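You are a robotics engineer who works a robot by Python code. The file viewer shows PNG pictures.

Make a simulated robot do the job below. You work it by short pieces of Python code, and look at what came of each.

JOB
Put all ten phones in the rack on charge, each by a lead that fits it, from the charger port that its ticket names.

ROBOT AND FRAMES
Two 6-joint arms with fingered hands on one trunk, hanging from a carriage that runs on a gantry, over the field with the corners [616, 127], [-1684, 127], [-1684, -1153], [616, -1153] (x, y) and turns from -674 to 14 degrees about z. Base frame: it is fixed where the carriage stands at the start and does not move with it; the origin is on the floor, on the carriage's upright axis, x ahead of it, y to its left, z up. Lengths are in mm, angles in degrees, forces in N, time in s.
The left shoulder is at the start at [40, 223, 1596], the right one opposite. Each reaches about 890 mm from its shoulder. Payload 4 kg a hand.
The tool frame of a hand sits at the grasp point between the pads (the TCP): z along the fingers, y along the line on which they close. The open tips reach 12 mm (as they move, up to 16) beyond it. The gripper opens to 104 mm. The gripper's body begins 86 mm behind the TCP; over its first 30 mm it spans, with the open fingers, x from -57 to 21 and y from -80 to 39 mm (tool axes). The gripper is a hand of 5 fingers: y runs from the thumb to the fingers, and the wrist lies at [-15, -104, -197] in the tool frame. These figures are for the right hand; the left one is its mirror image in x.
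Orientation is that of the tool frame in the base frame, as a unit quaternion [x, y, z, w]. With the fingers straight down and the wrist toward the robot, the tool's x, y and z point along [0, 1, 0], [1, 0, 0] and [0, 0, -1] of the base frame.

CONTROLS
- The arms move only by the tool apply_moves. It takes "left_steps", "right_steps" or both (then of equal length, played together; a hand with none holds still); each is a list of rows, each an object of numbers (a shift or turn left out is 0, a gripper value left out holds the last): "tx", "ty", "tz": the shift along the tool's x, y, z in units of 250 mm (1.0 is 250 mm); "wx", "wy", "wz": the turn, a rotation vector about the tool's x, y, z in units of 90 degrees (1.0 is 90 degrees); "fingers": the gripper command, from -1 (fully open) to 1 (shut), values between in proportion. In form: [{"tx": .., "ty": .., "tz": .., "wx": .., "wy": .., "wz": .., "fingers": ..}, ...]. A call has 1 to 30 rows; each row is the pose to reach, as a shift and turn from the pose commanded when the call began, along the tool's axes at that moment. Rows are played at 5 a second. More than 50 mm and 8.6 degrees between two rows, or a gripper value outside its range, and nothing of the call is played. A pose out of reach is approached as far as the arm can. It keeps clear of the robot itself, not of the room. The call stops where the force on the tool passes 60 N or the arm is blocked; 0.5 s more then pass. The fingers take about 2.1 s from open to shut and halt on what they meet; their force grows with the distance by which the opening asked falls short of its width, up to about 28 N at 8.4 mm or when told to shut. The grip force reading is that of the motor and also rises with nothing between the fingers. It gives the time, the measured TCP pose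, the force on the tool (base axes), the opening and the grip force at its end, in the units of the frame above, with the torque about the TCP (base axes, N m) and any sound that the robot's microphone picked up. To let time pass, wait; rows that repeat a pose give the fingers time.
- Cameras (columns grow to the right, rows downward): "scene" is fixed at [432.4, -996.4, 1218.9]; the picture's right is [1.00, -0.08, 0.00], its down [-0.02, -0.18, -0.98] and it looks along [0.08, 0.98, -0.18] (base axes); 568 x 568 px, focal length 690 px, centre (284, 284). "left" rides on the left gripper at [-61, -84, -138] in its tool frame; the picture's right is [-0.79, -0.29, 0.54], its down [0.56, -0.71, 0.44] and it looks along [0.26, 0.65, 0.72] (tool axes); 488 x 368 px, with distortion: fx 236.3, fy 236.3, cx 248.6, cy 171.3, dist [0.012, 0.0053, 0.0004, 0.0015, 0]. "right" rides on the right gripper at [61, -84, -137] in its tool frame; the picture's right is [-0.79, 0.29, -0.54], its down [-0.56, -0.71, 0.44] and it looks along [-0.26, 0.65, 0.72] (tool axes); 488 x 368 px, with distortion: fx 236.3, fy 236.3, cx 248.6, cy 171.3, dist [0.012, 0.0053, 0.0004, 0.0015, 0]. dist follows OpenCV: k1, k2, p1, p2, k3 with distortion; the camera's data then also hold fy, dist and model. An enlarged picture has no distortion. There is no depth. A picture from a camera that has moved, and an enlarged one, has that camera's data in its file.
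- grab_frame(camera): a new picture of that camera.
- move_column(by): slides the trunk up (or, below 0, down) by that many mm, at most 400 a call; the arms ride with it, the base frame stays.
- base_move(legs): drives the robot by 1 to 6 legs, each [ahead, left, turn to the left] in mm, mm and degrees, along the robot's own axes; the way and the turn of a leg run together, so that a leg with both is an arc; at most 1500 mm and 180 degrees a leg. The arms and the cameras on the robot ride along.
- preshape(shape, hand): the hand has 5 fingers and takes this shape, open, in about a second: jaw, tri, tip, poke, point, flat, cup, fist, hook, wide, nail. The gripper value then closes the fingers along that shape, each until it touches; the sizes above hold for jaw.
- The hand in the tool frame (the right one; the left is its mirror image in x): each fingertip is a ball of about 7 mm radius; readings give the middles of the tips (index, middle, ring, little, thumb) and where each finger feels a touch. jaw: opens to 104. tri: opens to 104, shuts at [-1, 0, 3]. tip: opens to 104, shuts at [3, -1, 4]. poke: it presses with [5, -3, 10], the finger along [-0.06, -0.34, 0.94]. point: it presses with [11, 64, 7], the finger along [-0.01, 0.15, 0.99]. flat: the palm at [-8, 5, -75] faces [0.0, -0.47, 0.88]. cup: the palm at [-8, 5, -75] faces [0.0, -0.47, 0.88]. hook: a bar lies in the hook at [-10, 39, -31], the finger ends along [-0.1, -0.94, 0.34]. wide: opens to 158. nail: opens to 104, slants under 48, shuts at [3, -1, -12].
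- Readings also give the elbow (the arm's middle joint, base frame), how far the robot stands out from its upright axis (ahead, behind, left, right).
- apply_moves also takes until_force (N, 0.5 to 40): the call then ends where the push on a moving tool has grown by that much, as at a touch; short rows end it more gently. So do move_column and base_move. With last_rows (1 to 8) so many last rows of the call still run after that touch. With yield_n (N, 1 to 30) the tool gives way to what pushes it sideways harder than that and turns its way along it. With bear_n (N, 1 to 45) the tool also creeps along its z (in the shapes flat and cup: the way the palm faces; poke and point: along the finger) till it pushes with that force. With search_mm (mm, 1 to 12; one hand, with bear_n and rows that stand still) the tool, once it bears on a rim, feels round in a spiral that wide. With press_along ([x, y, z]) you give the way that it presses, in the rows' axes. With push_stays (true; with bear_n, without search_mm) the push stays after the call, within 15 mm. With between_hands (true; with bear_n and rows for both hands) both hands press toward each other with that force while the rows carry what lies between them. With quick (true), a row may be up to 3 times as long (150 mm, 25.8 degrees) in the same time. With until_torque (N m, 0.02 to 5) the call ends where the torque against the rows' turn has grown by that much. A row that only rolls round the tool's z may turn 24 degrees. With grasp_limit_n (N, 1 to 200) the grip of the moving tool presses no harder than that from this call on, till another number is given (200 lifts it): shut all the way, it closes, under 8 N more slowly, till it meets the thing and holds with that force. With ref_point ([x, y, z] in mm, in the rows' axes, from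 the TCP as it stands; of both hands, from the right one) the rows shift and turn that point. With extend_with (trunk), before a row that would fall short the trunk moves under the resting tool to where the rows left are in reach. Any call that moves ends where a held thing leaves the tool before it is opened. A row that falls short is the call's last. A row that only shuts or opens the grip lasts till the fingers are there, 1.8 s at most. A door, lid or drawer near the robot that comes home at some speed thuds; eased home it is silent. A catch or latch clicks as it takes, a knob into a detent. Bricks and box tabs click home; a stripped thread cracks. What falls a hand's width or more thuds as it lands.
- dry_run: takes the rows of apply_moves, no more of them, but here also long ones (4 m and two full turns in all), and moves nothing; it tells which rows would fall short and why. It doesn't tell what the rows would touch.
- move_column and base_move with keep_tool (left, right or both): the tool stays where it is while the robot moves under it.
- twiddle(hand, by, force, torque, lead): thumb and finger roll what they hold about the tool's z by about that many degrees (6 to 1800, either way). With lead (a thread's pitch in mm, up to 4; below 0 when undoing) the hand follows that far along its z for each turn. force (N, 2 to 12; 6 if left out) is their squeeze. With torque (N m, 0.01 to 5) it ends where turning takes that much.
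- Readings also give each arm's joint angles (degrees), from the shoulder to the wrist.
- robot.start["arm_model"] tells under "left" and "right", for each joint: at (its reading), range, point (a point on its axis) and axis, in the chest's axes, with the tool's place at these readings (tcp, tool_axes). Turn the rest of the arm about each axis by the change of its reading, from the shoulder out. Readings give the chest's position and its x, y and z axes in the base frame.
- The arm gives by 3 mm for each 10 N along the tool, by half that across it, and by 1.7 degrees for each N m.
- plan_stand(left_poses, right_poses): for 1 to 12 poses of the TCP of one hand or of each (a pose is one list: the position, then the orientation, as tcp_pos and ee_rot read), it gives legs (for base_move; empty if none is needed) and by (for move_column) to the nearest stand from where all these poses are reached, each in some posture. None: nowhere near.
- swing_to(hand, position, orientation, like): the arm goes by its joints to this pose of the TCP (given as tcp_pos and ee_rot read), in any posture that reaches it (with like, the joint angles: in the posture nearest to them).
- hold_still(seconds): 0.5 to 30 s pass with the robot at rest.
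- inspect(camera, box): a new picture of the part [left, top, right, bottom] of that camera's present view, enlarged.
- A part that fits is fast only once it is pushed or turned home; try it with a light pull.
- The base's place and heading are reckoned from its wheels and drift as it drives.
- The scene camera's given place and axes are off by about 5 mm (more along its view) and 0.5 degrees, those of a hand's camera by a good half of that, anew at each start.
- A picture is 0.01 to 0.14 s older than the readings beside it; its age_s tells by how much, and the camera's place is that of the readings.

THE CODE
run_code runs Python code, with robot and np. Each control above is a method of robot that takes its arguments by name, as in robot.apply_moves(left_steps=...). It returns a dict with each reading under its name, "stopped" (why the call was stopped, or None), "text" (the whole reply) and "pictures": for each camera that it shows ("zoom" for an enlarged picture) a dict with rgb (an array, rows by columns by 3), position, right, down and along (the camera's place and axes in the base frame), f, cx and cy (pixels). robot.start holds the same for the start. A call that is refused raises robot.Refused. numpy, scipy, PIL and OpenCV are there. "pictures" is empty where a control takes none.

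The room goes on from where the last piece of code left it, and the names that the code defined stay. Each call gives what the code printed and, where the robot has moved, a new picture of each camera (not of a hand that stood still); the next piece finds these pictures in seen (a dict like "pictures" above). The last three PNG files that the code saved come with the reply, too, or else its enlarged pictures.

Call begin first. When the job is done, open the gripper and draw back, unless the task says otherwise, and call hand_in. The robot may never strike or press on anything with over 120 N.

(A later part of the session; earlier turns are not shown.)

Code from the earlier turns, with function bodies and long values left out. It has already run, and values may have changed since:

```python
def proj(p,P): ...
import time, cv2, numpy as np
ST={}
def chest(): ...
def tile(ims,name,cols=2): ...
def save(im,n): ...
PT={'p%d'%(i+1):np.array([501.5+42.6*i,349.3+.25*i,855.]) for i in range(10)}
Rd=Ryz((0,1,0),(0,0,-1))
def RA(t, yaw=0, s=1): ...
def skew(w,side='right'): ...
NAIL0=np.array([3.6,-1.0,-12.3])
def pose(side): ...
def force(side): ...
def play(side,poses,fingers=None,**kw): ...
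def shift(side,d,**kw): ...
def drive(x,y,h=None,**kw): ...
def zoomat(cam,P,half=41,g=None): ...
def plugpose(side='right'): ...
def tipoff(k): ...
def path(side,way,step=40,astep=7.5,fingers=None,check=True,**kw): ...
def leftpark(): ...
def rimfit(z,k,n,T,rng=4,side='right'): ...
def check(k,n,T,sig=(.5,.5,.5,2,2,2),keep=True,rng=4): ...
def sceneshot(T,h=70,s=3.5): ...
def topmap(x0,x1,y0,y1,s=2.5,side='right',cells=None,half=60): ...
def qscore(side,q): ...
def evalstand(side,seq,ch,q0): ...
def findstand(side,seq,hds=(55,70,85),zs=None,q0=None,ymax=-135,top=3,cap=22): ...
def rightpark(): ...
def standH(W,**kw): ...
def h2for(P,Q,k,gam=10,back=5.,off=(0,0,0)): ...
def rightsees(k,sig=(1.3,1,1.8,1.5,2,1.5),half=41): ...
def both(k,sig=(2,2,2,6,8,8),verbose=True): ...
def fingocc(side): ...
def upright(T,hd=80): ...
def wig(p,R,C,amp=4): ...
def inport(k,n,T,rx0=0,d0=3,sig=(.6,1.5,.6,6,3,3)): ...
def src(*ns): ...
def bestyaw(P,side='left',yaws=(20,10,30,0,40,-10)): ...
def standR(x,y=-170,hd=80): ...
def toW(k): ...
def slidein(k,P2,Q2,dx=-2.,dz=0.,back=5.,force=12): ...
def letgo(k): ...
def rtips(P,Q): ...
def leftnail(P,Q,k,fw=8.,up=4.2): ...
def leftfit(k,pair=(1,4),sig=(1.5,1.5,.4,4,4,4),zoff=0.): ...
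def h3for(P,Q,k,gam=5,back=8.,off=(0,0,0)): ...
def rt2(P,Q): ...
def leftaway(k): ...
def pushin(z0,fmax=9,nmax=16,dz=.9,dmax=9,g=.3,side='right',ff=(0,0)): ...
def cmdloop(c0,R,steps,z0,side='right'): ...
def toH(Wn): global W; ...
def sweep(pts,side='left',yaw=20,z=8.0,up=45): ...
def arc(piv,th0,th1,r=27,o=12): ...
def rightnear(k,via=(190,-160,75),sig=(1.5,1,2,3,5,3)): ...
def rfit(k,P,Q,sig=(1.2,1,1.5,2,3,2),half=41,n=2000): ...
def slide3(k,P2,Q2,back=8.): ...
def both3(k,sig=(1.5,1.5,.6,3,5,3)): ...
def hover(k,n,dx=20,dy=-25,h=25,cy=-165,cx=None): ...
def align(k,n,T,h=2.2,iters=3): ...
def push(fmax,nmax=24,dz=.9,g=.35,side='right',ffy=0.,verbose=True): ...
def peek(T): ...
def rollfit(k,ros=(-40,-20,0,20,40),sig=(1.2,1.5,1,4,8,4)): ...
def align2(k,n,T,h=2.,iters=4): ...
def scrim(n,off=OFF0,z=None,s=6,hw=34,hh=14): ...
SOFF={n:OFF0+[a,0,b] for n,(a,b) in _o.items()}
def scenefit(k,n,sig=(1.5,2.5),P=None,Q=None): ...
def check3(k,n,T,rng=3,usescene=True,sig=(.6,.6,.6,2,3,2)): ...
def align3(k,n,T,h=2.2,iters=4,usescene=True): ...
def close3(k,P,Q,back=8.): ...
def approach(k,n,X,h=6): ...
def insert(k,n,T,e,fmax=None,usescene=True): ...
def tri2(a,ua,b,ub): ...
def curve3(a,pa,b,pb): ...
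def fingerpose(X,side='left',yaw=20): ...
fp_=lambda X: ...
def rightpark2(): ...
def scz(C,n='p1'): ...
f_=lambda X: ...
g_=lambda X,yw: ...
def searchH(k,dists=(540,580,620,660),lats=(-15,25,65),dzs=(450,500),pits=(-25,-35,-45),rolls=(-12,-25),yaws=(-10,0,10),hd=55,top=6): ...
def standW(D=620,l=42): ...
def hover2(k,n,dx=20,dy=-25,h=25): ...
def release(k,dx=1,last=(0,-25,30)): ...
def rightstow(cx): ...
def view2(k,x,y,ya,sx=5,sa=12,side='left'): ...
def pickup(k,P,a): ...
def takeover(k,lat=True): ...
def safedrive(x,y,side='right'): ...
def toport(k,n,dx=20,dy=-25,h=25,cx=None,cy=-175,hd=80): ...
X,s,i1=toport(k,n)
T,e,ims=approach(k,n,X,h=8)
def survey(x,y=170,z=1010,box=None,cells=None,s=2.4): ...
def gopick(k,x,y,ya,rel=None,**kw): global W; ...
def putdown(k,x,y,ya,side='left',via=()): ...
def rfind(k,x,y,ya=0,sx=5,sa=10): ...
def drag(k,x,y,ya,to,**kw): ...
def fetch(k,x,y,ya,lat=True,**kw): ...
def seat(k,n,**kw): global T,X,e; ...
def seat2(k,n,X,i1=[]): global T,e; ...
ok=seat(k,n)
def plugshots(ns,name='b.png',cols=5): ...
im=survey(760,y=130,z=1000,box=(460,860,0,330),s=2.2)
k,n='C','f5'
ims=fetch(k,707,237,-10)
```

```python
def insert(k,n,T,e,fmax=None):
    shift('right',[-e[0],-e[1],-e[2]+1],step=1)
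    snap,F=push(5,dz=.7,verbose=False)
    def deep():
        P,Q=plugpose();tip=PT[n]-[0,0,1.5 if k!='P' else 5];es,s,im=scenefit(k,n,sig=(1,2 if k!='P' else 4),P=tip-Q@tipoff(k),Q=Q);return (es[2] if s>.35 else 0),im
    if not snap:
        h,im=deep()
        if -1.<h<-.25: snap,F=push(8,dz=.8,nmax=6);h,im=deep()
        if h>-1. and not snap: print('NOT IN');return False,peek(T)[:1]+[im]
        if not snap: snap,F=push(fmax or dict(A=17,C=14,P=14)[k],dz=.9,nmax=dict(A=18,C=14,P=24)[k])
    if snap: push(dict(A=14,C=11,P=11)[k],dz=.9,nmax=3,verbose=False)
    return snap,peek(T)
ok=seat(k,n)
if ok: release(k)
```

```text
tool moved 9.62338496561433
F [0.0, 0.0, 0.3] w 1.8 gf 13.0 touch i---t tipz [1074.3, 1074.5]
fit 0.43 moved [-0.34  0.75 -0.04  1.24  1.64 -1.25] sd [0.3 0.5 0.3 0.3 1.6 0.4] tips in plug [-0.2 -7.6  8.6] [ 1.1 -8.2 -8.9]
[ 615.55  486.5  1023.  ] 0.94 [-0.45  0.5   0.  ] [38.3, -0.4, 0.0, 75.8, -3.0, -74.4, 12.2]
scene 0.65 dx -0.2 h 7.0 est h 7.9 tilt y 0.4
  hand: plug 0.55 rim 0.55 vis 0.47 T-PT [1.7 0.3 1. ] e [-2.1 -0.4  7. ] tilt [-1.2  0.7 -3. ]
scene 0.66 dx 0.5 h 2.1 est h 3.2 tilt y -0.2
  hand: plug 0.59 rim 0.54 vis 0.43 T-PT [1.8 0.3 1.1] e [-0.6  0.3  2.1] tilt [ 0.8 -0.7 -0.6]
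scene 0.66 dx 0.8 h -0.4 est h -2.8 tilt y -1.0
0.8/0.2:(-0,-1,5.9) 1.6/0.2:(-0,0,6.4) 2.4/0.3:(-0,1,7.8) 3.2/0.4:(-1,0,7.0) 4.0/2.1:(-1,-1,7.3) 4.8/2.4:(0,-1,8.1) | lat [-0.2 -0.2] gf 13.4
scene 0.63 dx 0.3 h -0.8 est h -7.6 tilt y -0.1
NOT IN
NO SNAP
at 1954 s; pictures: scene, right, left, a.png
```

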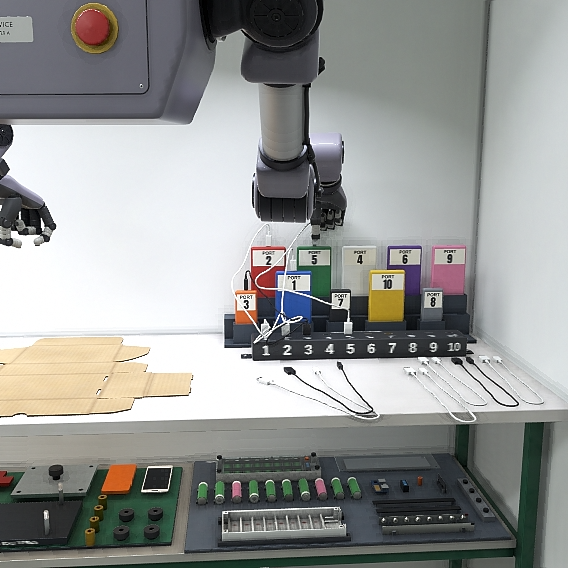

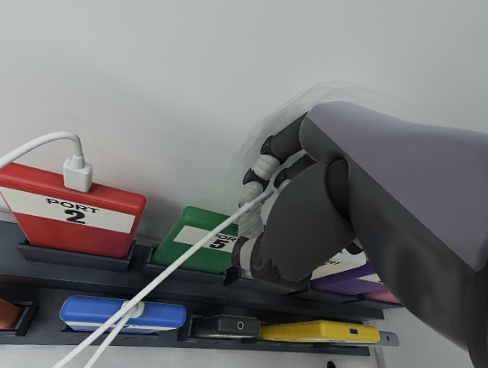

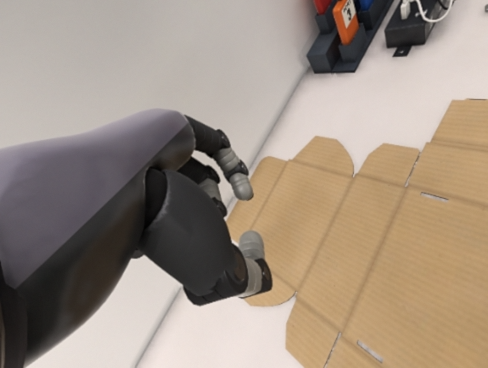

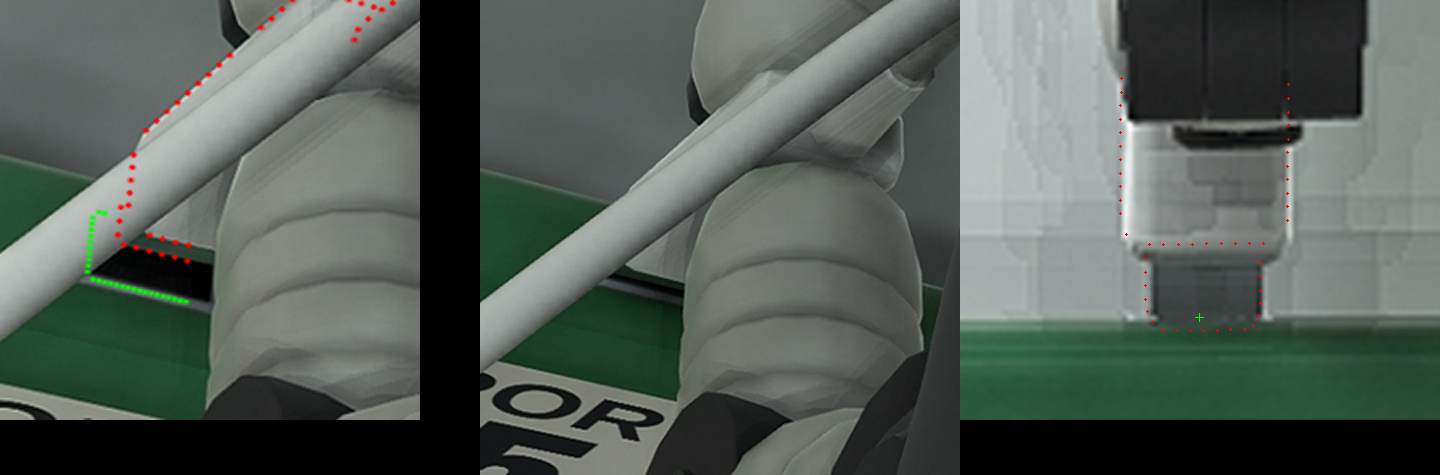

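```python
snap,F=push(14,dz=.9,nmax=12)
if snap: push(11,dz=.9,nmax=3,verbose=False)
ims=peek(T)
if snap:
    release(k);ims.append(survey(760,y=130,z=1000,box=(460,860,0,330),s=1.5))
tile(ims[1:],'a.png')
```

```text
>> heard: snap
0.9/0.4:(-1,-1,9.4) 1.8/0.7:(0,-0,9.5) 2.7/1.4:(-0,-1,10.1) 3.6/5.0:(-2,-0,8.4) | lat [-0.2 -0.4] gf 12.8
F [0.7, 0.8, 4.7] w 3.1 gf 13.2 touch i---t tipz [1040.4, 1041.0]
F [-0.8, -0.3, 0.9] w 15.3 gf 0.0 touch None tipz [1089.8, 1089.1]
at 1974 s; pictures: scene, right, left, a.png
```

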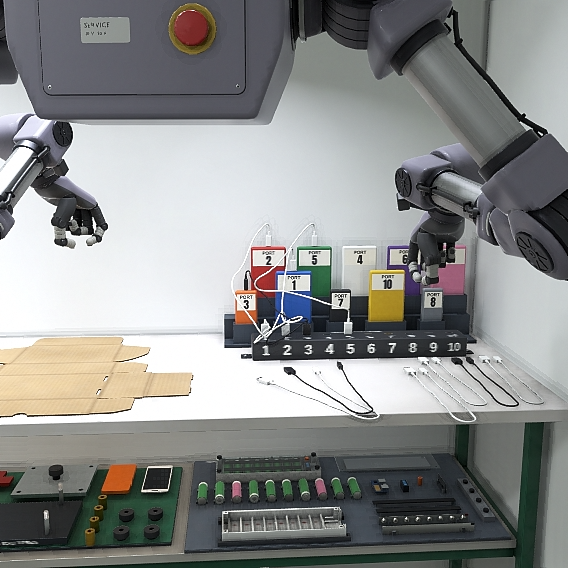

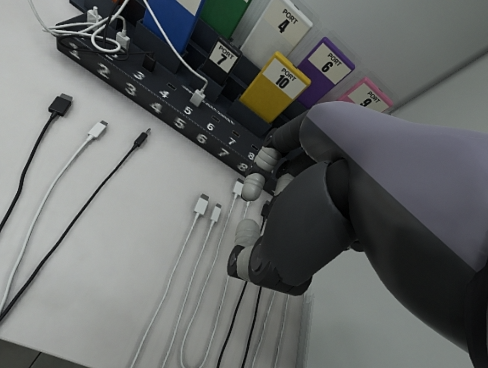

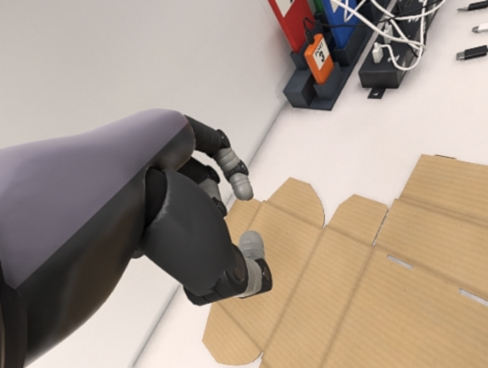

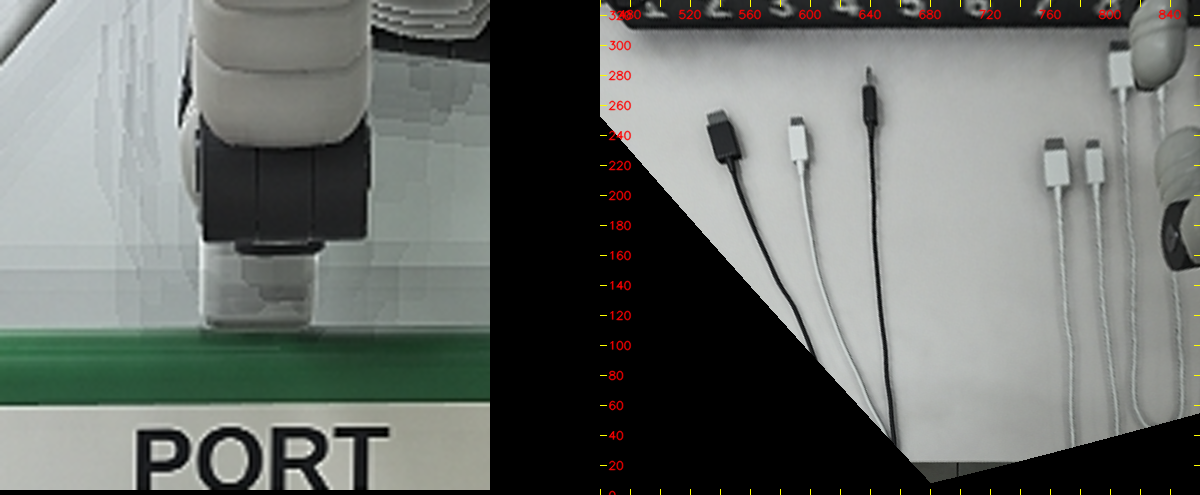

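```python
drag('A',764,219,3,(722,226))
k,n='A','p6'
ims=fetch(k,723,226,5)
ok=seat(k,n)
if ok: release(k);save(survey(800,y=130,z=1000,box=(500,900,0,330),s=1.8),'b.png')
```

```text
A [765.2 217.2 824.4] 4.2 0.83
F [0.1, -0.5, 1.6] w 0.0 gf 0.0 touch i---- tipz [832.8, 860.0]
F [-0.4, -0.5, 2.5] w 96.1 gf 0.1 touch i---- tipz [834.1, 860.1]
A [722.4 223.8 824.5] 10.6 0.71
F [0.1, -0.5, 0.8] w 25.6 gf 0.1 touch None tipz [827.2, 827.2]
F [-0.2, -2.3, 3.4] w 11.8 gf 4.8 touch i---t tipz [827.3, 828.5]
F [0.3, -0.4, 0.7] w 10.1 gf 11.8 touch i---t tipz [842.0, 842.1]
F [-0.3, 0.8, -0.3] w 10.0 gf 12.0 touch i---t tipz [945.5, 934.9]
fit 0.51 moved [ 0.11  1.92 -0.85 -0.94  2.74 -1.52] sd [0.2 0.2 0.4 0.4 0.7 0.2] tips in plug [13.2  5.3  4.6] [-12.9   6.8   3.6]
R 0.54 [ 0.69  1.18  0.04  1.17 -2.71  1.74] rtips [[40.0, -24.3, 12.8], [35.9, -24.6, -18.7]]
R 0.73 [-0.61  0.2  -0.05 -0.01  0.62 -0.29] rtips [[3.2, -8.3, 15.8], [1.0, -8.2, -15.8]]
F [-0.2, 0.3, 0.7] w 2.8 gf 12.0 touch i---t tipz [948.5, 934.3]
[[-0.9, -7.8, 7.5], [0.9, -8.2, -10.9]]
L 0.62 [ 1.02 -1.47  0.19  1.45 -3.42  1.34] R 0.70 [ 0.37  0.32  0.55  0.65 -0.34 -0.49] rtips [[-1.9, -6.1, 8.8], [-1.2, -7.4, -10.0]]
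F [0.1, 0.0, 0.2] w 0.2 gf 19.9 touch i---t tipz [914.7, 915.3]
fit 0.69 moved [ 0.45  0.46 -0.21 -0.61 -0.35 -0.79] sd [0.3 0.5 0.2 0.2 0.9 0.3] tips in plug [-1.7 -7.   7.7] [ 0.1 -7.4 -9.2]
[711.3 351.7 861.7] 0.84 [-0.55  0.45  0.  ] [12.5, 0.2, 0.0, 87.3, -3.0, -63.3, 12.4]
scene 0.78 dx -0.6 h 7.6 est h 7.2 tilt y 0.6
  hand: plug 0.68 rim 1.05 vis 0.57 T-PT [ 0.3  0.3 -0.4] e [-0.6 -0.2  7.6] tilt [-0.1 -0.2  0.2]
scene 0.74 dx -0.3 h 1.6 est h 1.2 tilt y 0.9
  hand: plug 0.73 rim 0.93 vis 0.47 T-PT [ 0.2  0.3 -0.4] e [-0.   0.1  1.6] tilt [-0.1  0.2  0.2]
scene 0.65 dx 0.2 h -0.2 est h -3.6 tilt y -0.0
NOT IN
NO SNAP
at 2059 s; pictures: scene, right, left, a.png
```

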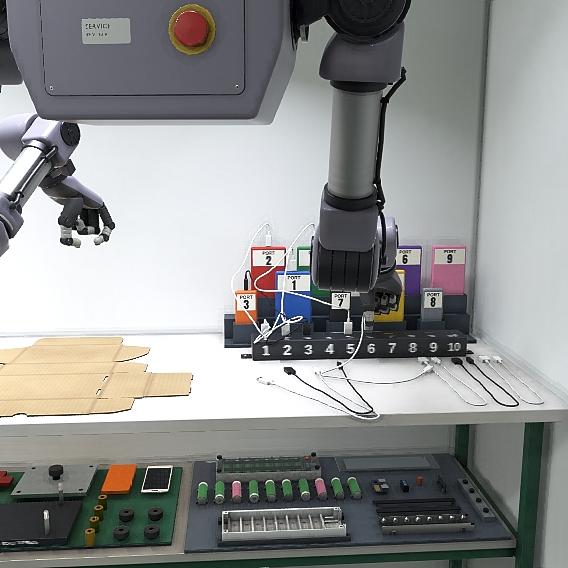

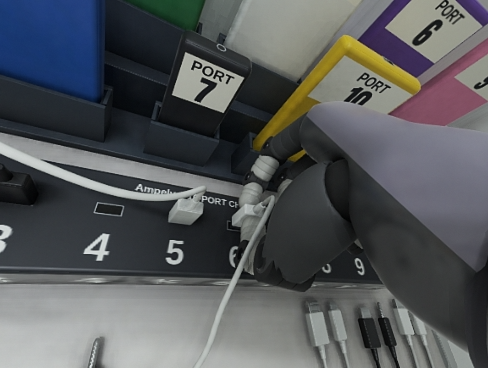

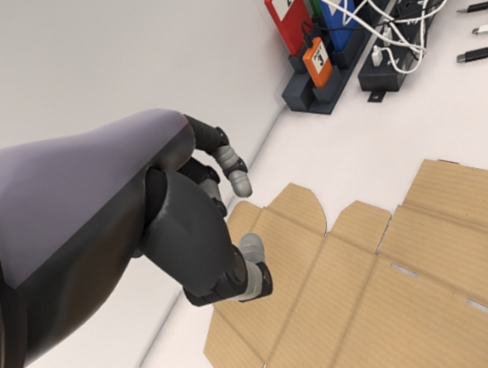

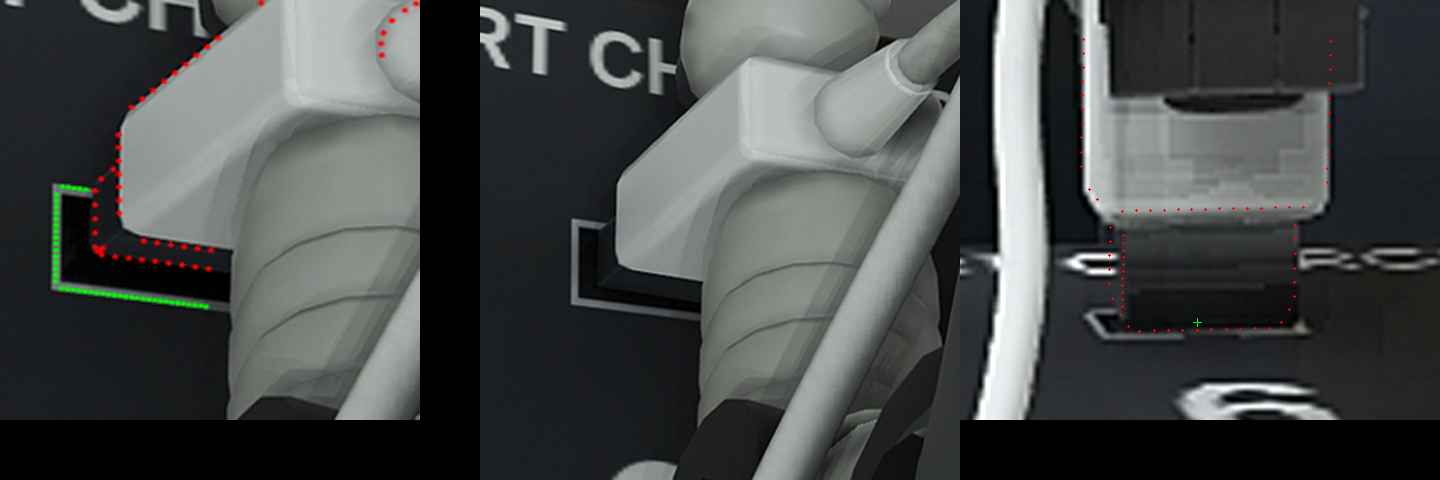

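```python
c,R=pose('right');play('right',[(c+[-.7,0,0],R)]*3);print(force('right'))
snap,F=push(8,dz=.8,nmax=6)
tile(peek(T),'a.png')
```

```text
[-1.5 -2.2  5.5]
0.8/0.8:(0,-1,4.0) 1.6/1.1:(-0,-0,5.3) 2.4/2.0:(-1,-2,7.3) 3.2/2.1:(0,-0,7.5) 4.0/2.1:(-1,0,7.9) 4.8/3.4:(-1,-0,6.2) | lat [-0.8 -1.3] gf 20.4
at 2063 s; pictures: scene, a.png
```

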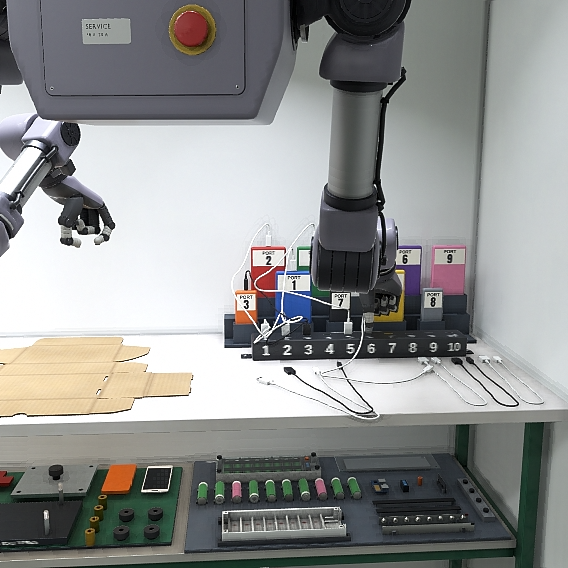

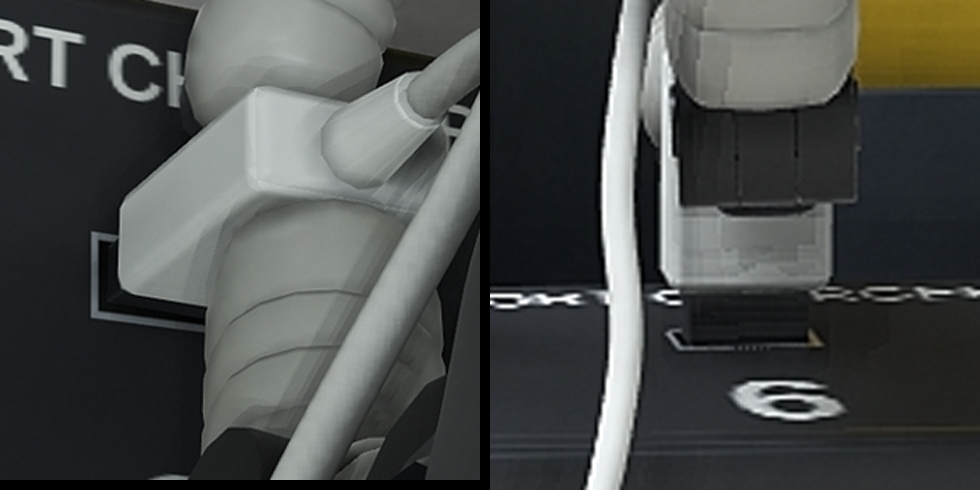

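```python
def finish(k):
    snap,F=push(dict(A=17,C=14,P=14)[k],dz=.9,nmax=dict(A=18,C=14,P=24)[k])
    if snap: push(dict(A=14,C=11,P=11)[k],dz=.9,nmax=3,verbose=False)
    return snap
def insert(k,n,T,e,fmax=None):
    shift('right',[-e[0],-e[1],-e[2]+1],step=1)
    snap,F=push(7.6,dz=.75,nmax=26,verbose=False)
    if not snap:
        P,Q=plugpose();tip=PT[n]-[0,0,2.5 if k!='P' else 8];es,s,im=scenefit(k,n,sig=(1,2 if k!='P' else 4),P=tip-Q@tipoff(k),Q=Q)
        if es[2]>-.7 or s<.3: print('NOT IN',F);return False,peek(T)[:1]+[im]
        snap=finish(k)
    return snap,peek(T)
ok=finish(k);i0=peek(T)[1]
if ok: release(k);tile([i0,survey(800,y=130,z=1000,box=(500,920,0,330),s=1.8)],'a.png')
```

```text
>> heard: snap
0.9/0.3:(-2,-1,8.1) 1.8/0.3:(-1,-2,7.8) 2.7/0.8:(-1,-1,9.1) 3.6/1.8:(-0,-2,10.8) 4.5/2.2:(-1,-2,10.2) 5.4/2.8:(0,-1,12.0) 6.3/4.5:(-0,-0,9.9) 7.2/6.8:(0,0,10.2) 8.1/6.3:(-0,-0,9.9) | lat [-1.2 -1.9] gf 19.7
F [2.2, 2.6, 3.7] w 1.6 gf 20.2 touch i---t tipz [877.1, 875.7]
F [0.1, 0.8, 0.5] w 17.2 gf 0.0 touch None tipz [925.2, 925.6]
at 2086 s; pictures: scene, right, left, a.png
```

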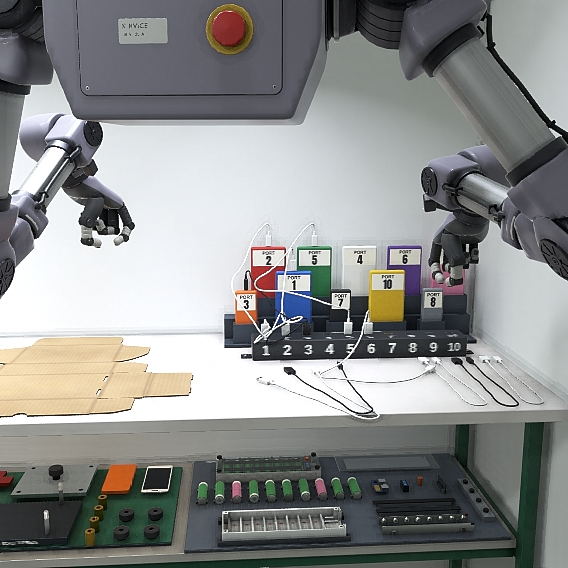

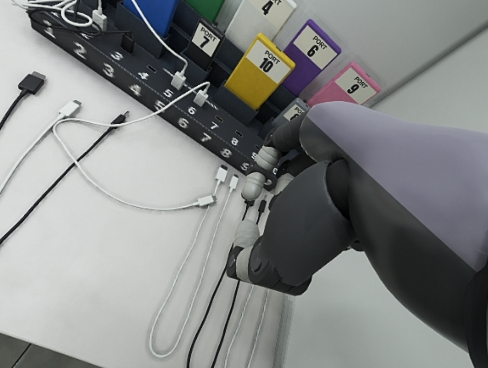

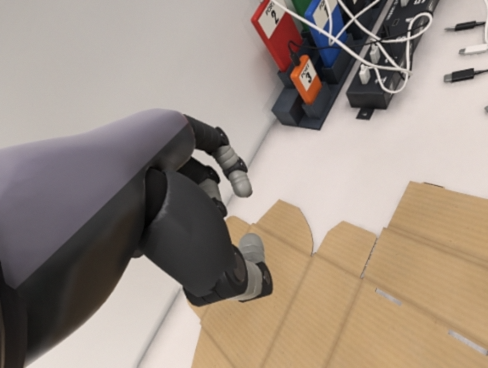

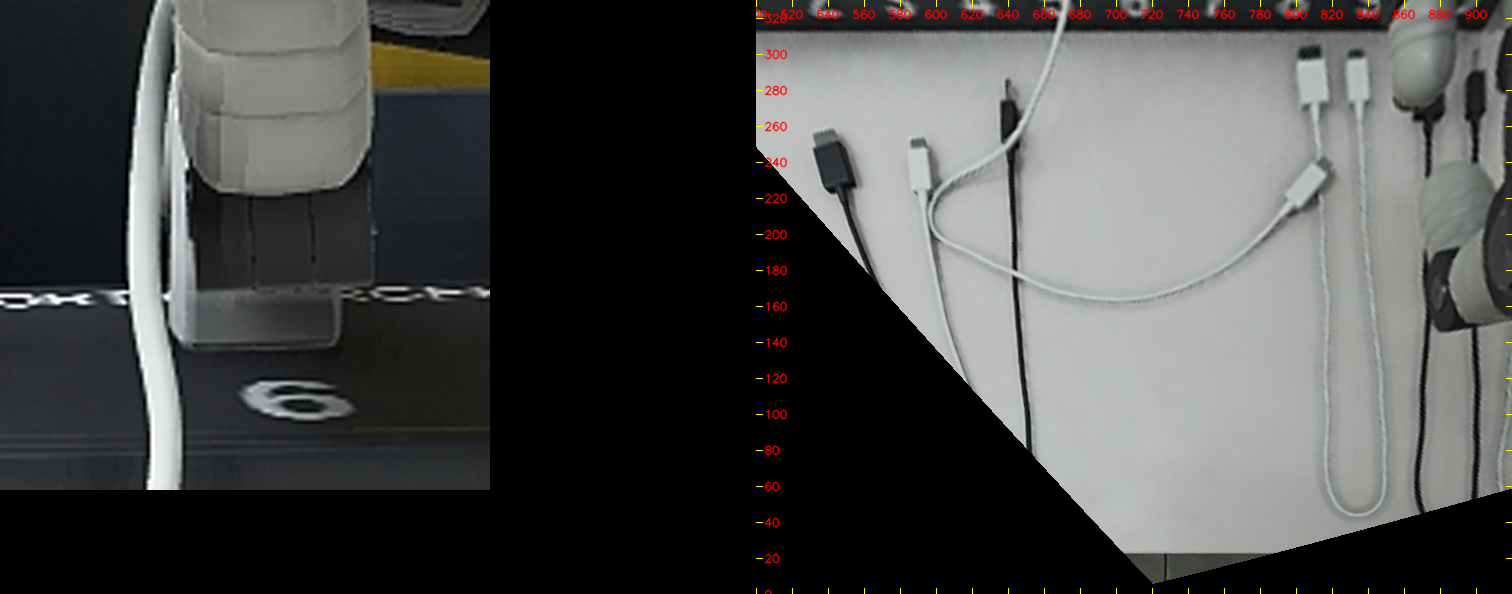

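```python
path('right',[(np.array([760,150,1000.]),Rd)]);drive(190,-190,80)
drag('A',541,240,15,(478,243));drag('C',591,236,3,(526,240));drag('P',640,262,0,[(605,260),(572,240)])
save(survey(680,y=120,z=1000,box=(400,800,0,330),s=2.2),'a.png')
```

```text
A [541.5 236.9 824.5] 15.8 0.79
F [-0.3, 0.2, 1.0] w 0.0 gf 0.0 touch i---- tipz [833.2, 860.8]
F [1.0, -0.8, 1.3] w 96.0 gf 0.1 touch i---- tipz [833.8, 861.4]
C [589.3 235.4 823.6] 5.9 0.8
F [-0.4, -0.1, 1.3] w 96.3 gf 0.0 touch i---- tipz [833.0, 860.6]
F [1.0, -0.1, 2.6] w 96.3 gf 0.1 touch i---- tipz [831.8, 859.4]
P [639.3 262.2 824.8] 2.5 0.74
F [0.3, -0.4, 1.3] w 0.0 gf 0.0 touch i---- tipz [833.6, 861.4]
F [0.8, 1.9, 2.9] w 96.0 gf 0.0 touch i---- tipz [824.7, 851.5]
at 2134 s; pictures: scene, right, left, a.png
```

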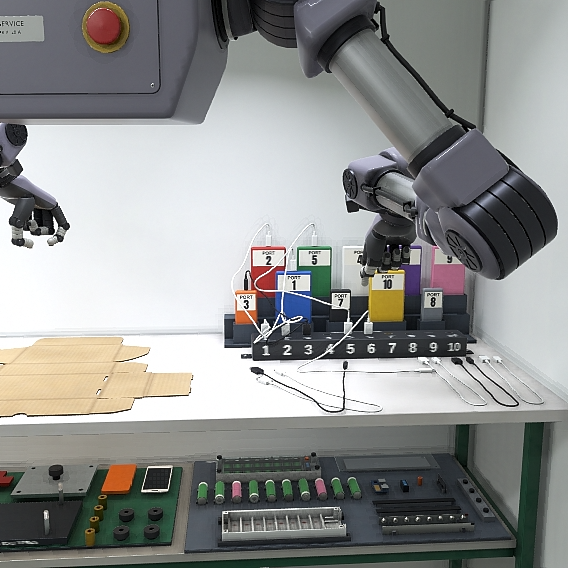

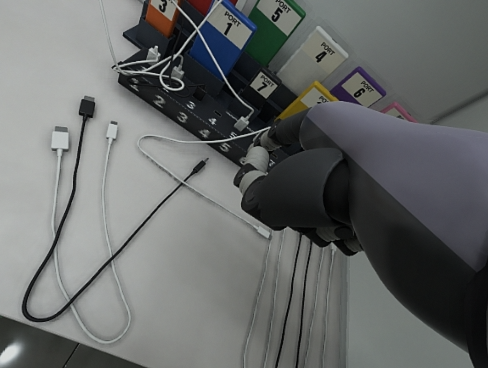

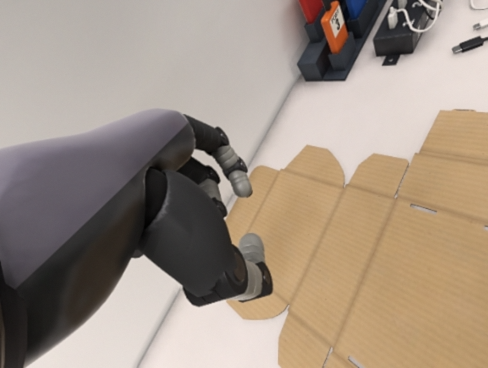

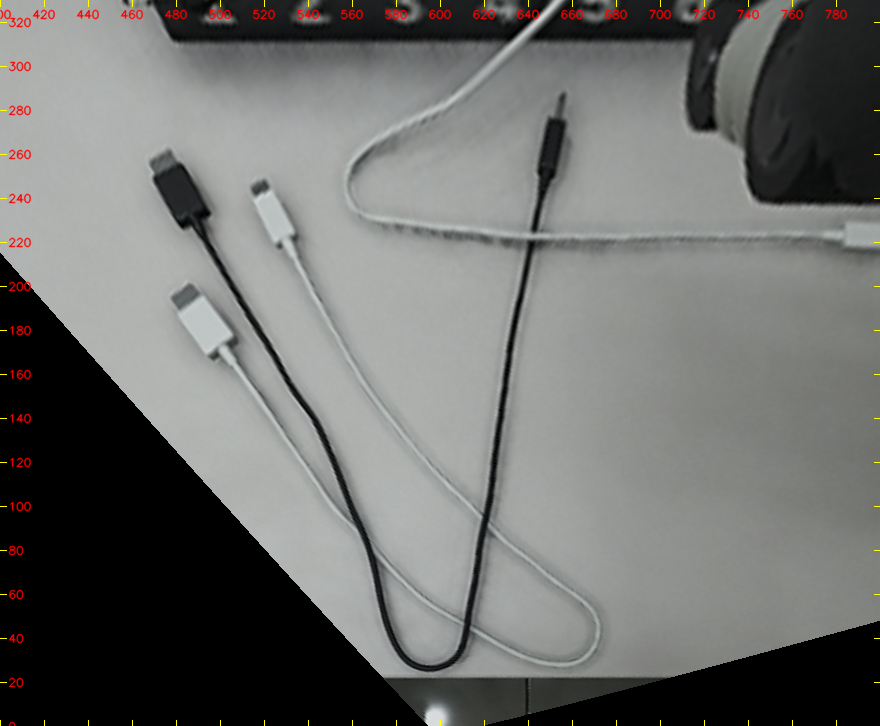

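```python
im=survey(720,130,1000,box=(440,860,15,345),s=2.4)
save(im,'a.png') if im is not None else None
print(chest())
```

```text
(array([ 319.7, -179.9, 1402.7]), array([[ 0.18, -0.98,  0.  ],
       [ 0.98,  0.18,  0.  ],
       [ 0.  ,  0.  ,  1.  ]]))
at 2139 s; pictures: scene, right, left, a.png
```

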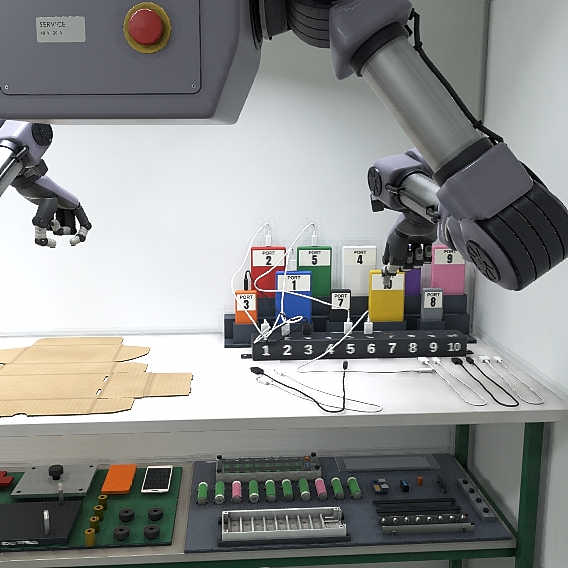

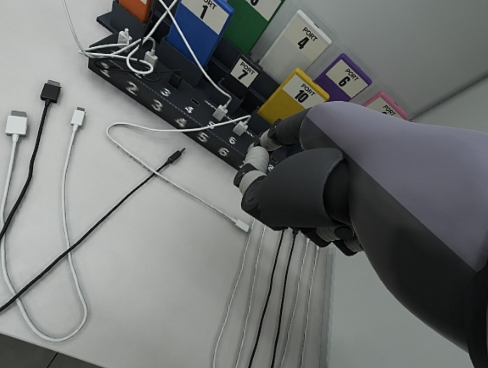

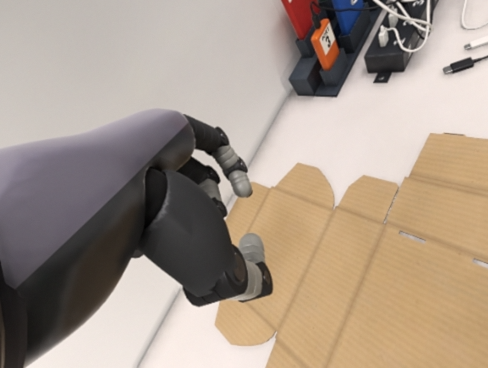

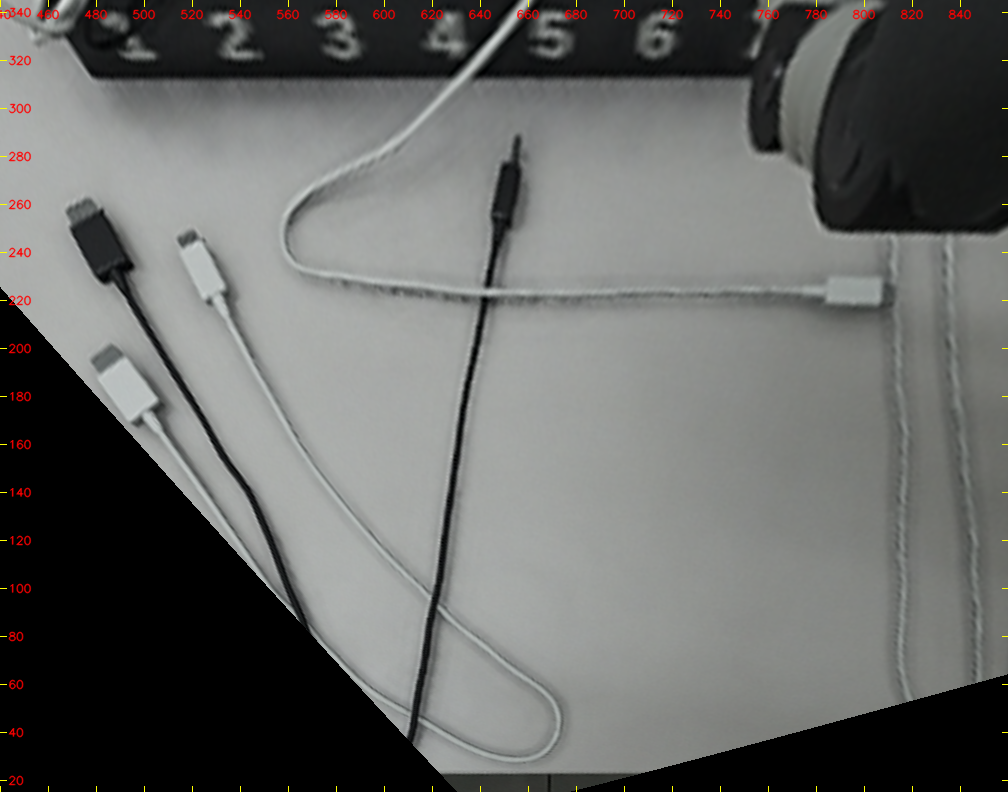

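```python
path('right',[fp_((680,160,930))])
drive(300,-185,80)
sweep([(616,165),(665,152),(690,125),(708,92)],side='right',yaw=90,z=7.6)
im=survey(720,130,1000,box=(440,860,15,345),s=2.4)
save(im,'a.png')
```

```text
F [-0.3, -0.6, -0.3] w 0.2 gf 0.0 touch None tipz [827.9, 855.2]
F [-0.1, 0.2, -0.2] w 0.2 gf 0.0 touch None tipz [828.4, 855.9]
None
Traceback (most recent call last):
  File "code232", line 4, in <module>
    im=survey(720,130,1000,box=(440,860,15,345),s=2.4)
  File "code211", line 3, in survey
    p,R=pose('right');path('right',[(np.array([p[0],min(p[1],300),max(p[2],z)]),R)])
                      ~~~~^^^^^^^^^^^^^^^^^^^^^^^^^^^^^^^^^^^^^^^^^^^^^^^^^^^^^^^^^^
  File "code61", line 6, in path
    if 'every row is in reach' not in r['text']: raise RuntimeError('dry: '+r['text'].split('\n')[0][:200])
                                                 ^^^^^^^^^^^^^^^^^^^^^^^^^^^^^^^^^^^^^^^^^^^^^^^^^^^^^^^^^^
RuntimeError: dry: right hand would fall short: row 3, 4 (row 3: the arm can't take that pose from this posture; short by 14.0 mm and 0.0 degrees; the last pose is in reach with the trunk moved by 50.0 mm; with extend_w
at 2154 s; pictures: scene, right, left
```

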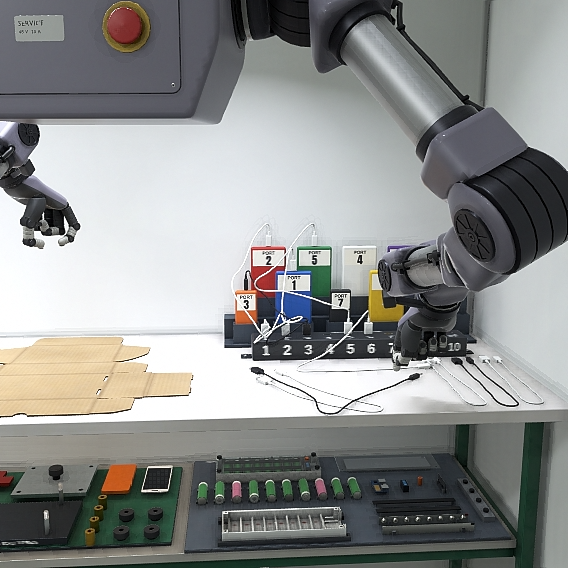

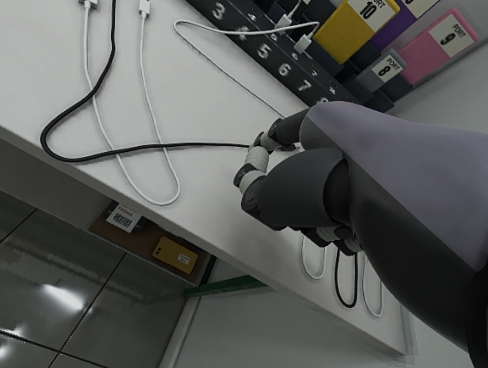

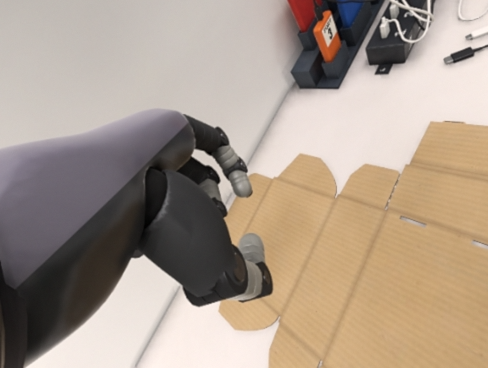

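```python
p,R=pose('right');print(p)
path('right',[(np.array([700,100,960.]),Rd),(np.array([700,130,1000.]),Rd)])
im=survey(790,130,1000,box=(480,900,0,345),s=2.4)
save(im,'a.png')
```

```text
[718.74  28.41 873.46]
at 2160 s; pictures: scene, right, left, a.png
```

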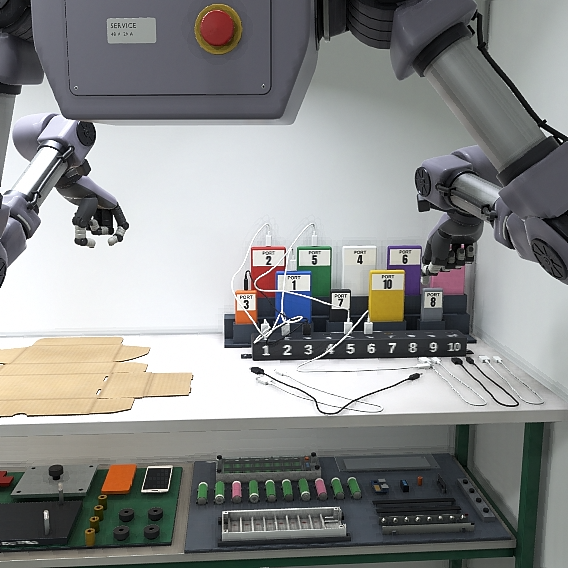

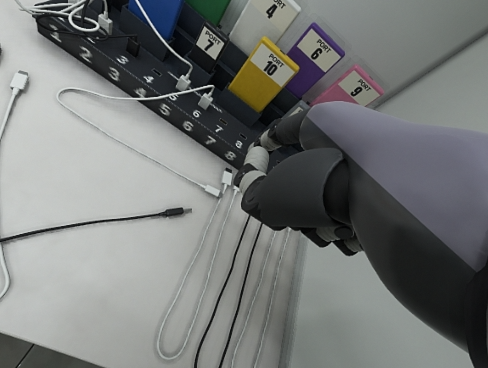

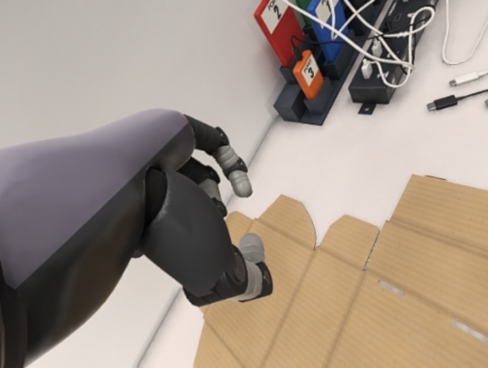

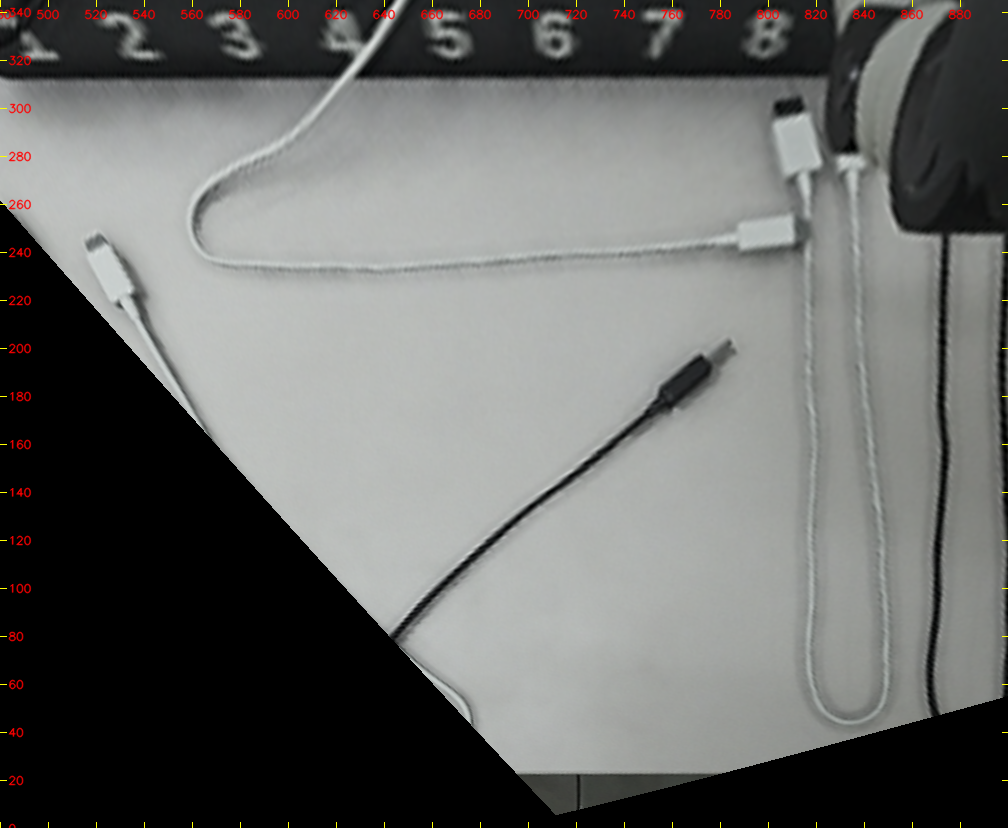

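```python
p,R=pose('left');print(ST['left_shape'],ST['left_grip_width'])
ft=ST['left_fingertips'];print(ft)
try:
    print(np.round((np.array(ft)-p)@R,1))
except Exception as e: print(e)
print(RA(0,0), skew(16,'left'), NAIL0)
```

```text
nail 29.3
[[-7.8, 20.3, -11.9], [10.5, -4.2, -47.3], [25.4, -7.0, -55.9], [41.7, -9.9, -61.8], [0.5, -22.5, -13.7]]
[[  15.7 -332.8 1061.2]
 [ -13.4 -342.5 1096.5]
 [ -27.2 -336.2 1105. ]
 [ -42.3 -329.3 1110.9]
 [ -15.6 -363.1 1062.8]]
[[ 0.  1.  0.]
 [ 1.  0.  0.]
 [ 0.  0. -1.]] [[ 0.98  0.22  0.  ]
 [-0.22  0.98  0.04]
 [ 0.01 -0.03  1.  ]] [  3.6  -1.  -12.3]
at 2160 s; pictures: none, as the robot has not moved
```

```python
ims=fetch('A',482,243,22)
tile(ims,'a.png',2)
```

```text
A [480.9 242.3 824.4] 30.1 0.71
F [1.1, 0.4, 0.2] w 24.6 gf 0.1 touch ----t tipz [828.2, 827.8]
F [-1.3, -0.9, 5.1] w 12.9 gf 4.9 touch i---t tipz [827.6, 828.2]
F [0.0, 0.4, 0.5] w 10.2 gf 11.7 touch i---t tipz [841.5, 841.8]
F [0.7, -0.3, -0.3] w 10.0 gf 12.0 touch i---t tipz [944.4, 934.7]
fit 0.69 moved [-0.08  1.3  -2.2   0.93  2.03 -1.29] sd [0.2 0.2 0.4 0.4 0.7 0.3] tips in plug [11.7  5.6  5.2] [-13.    6.6   4.6]
R 0.54 [0.03 0.31 1.31 0.3  0.76 0.87] rtips [[40.9, -24.6, 17.4], [39.4, -25.0, -16.1]]
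R 0.64 [ 0.39  0.53  1.16 -0.14 -1.35 -1.23] rtips [[0.6, -7.4, 15.2], [-2.0, -7.6, -18.2]]
F [0.7, 0.3, 0.3] w 2.1 gf 20.1 touch i---t tipz [948.6, 935.1]
[[-0.2, -6.3, 7.1], [0.9, -7.8, -10.4]]
L 0.60 [ 1.84 -0.53 -1.16  2.06 -0.25  0.38] R 0.31 [ 0.06 -0.35  1.45 -1.28 -1.05 -1.74] rtips [[-2.5, -6.0, 8.3], [2.2, -8.0, -9.5]]
at 2196 s; pictures: scene, right, left, a.png
```

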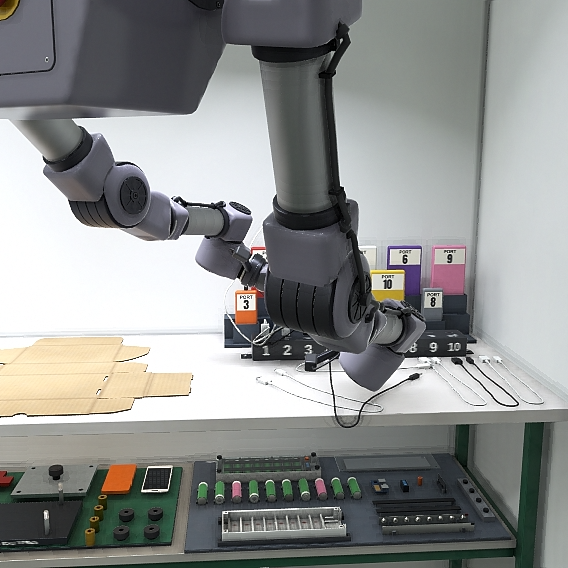

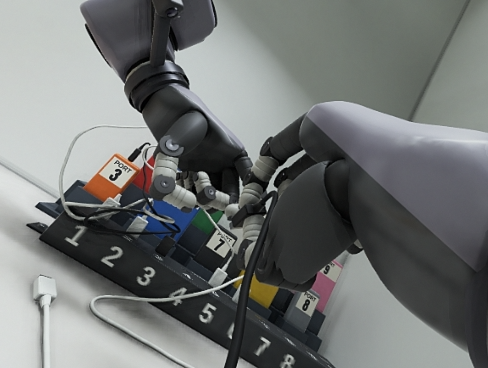

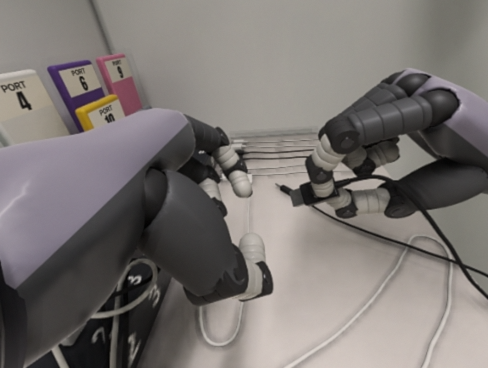

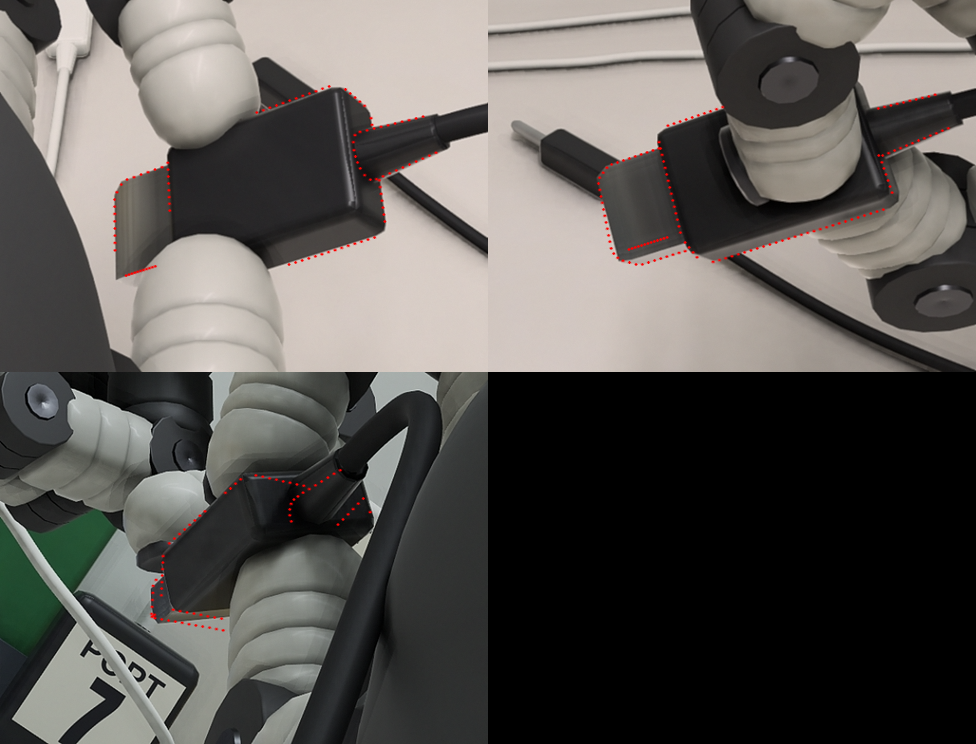

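```python
X,s,i1=toport('A','p7')
tile(i1,'a.png',2)
```

```text
F [1.1, 1.0, -0.7] w 0.7 gf 19.6 touch i---t tipz [913.2, 915.1]
fit 0.40 moved [ 0.66 -0.25 -0.18 -0.89 -3.21 -1.4 ] sd [0.3 0.6 0.3 0.3 1.2 0.3] tips in plug [-1.6 -5.9  7.1] [ 2.4 -7.4 -8. ]
[753.15 350.43 861.7 ] 0.83 [-0.65 -0.85  0.  ] [12.2, 2.8, 0.0, 87.7, 3.2, -62.5, 10.4]
at 2220 s; pictures: scene, right, left, a.png
```

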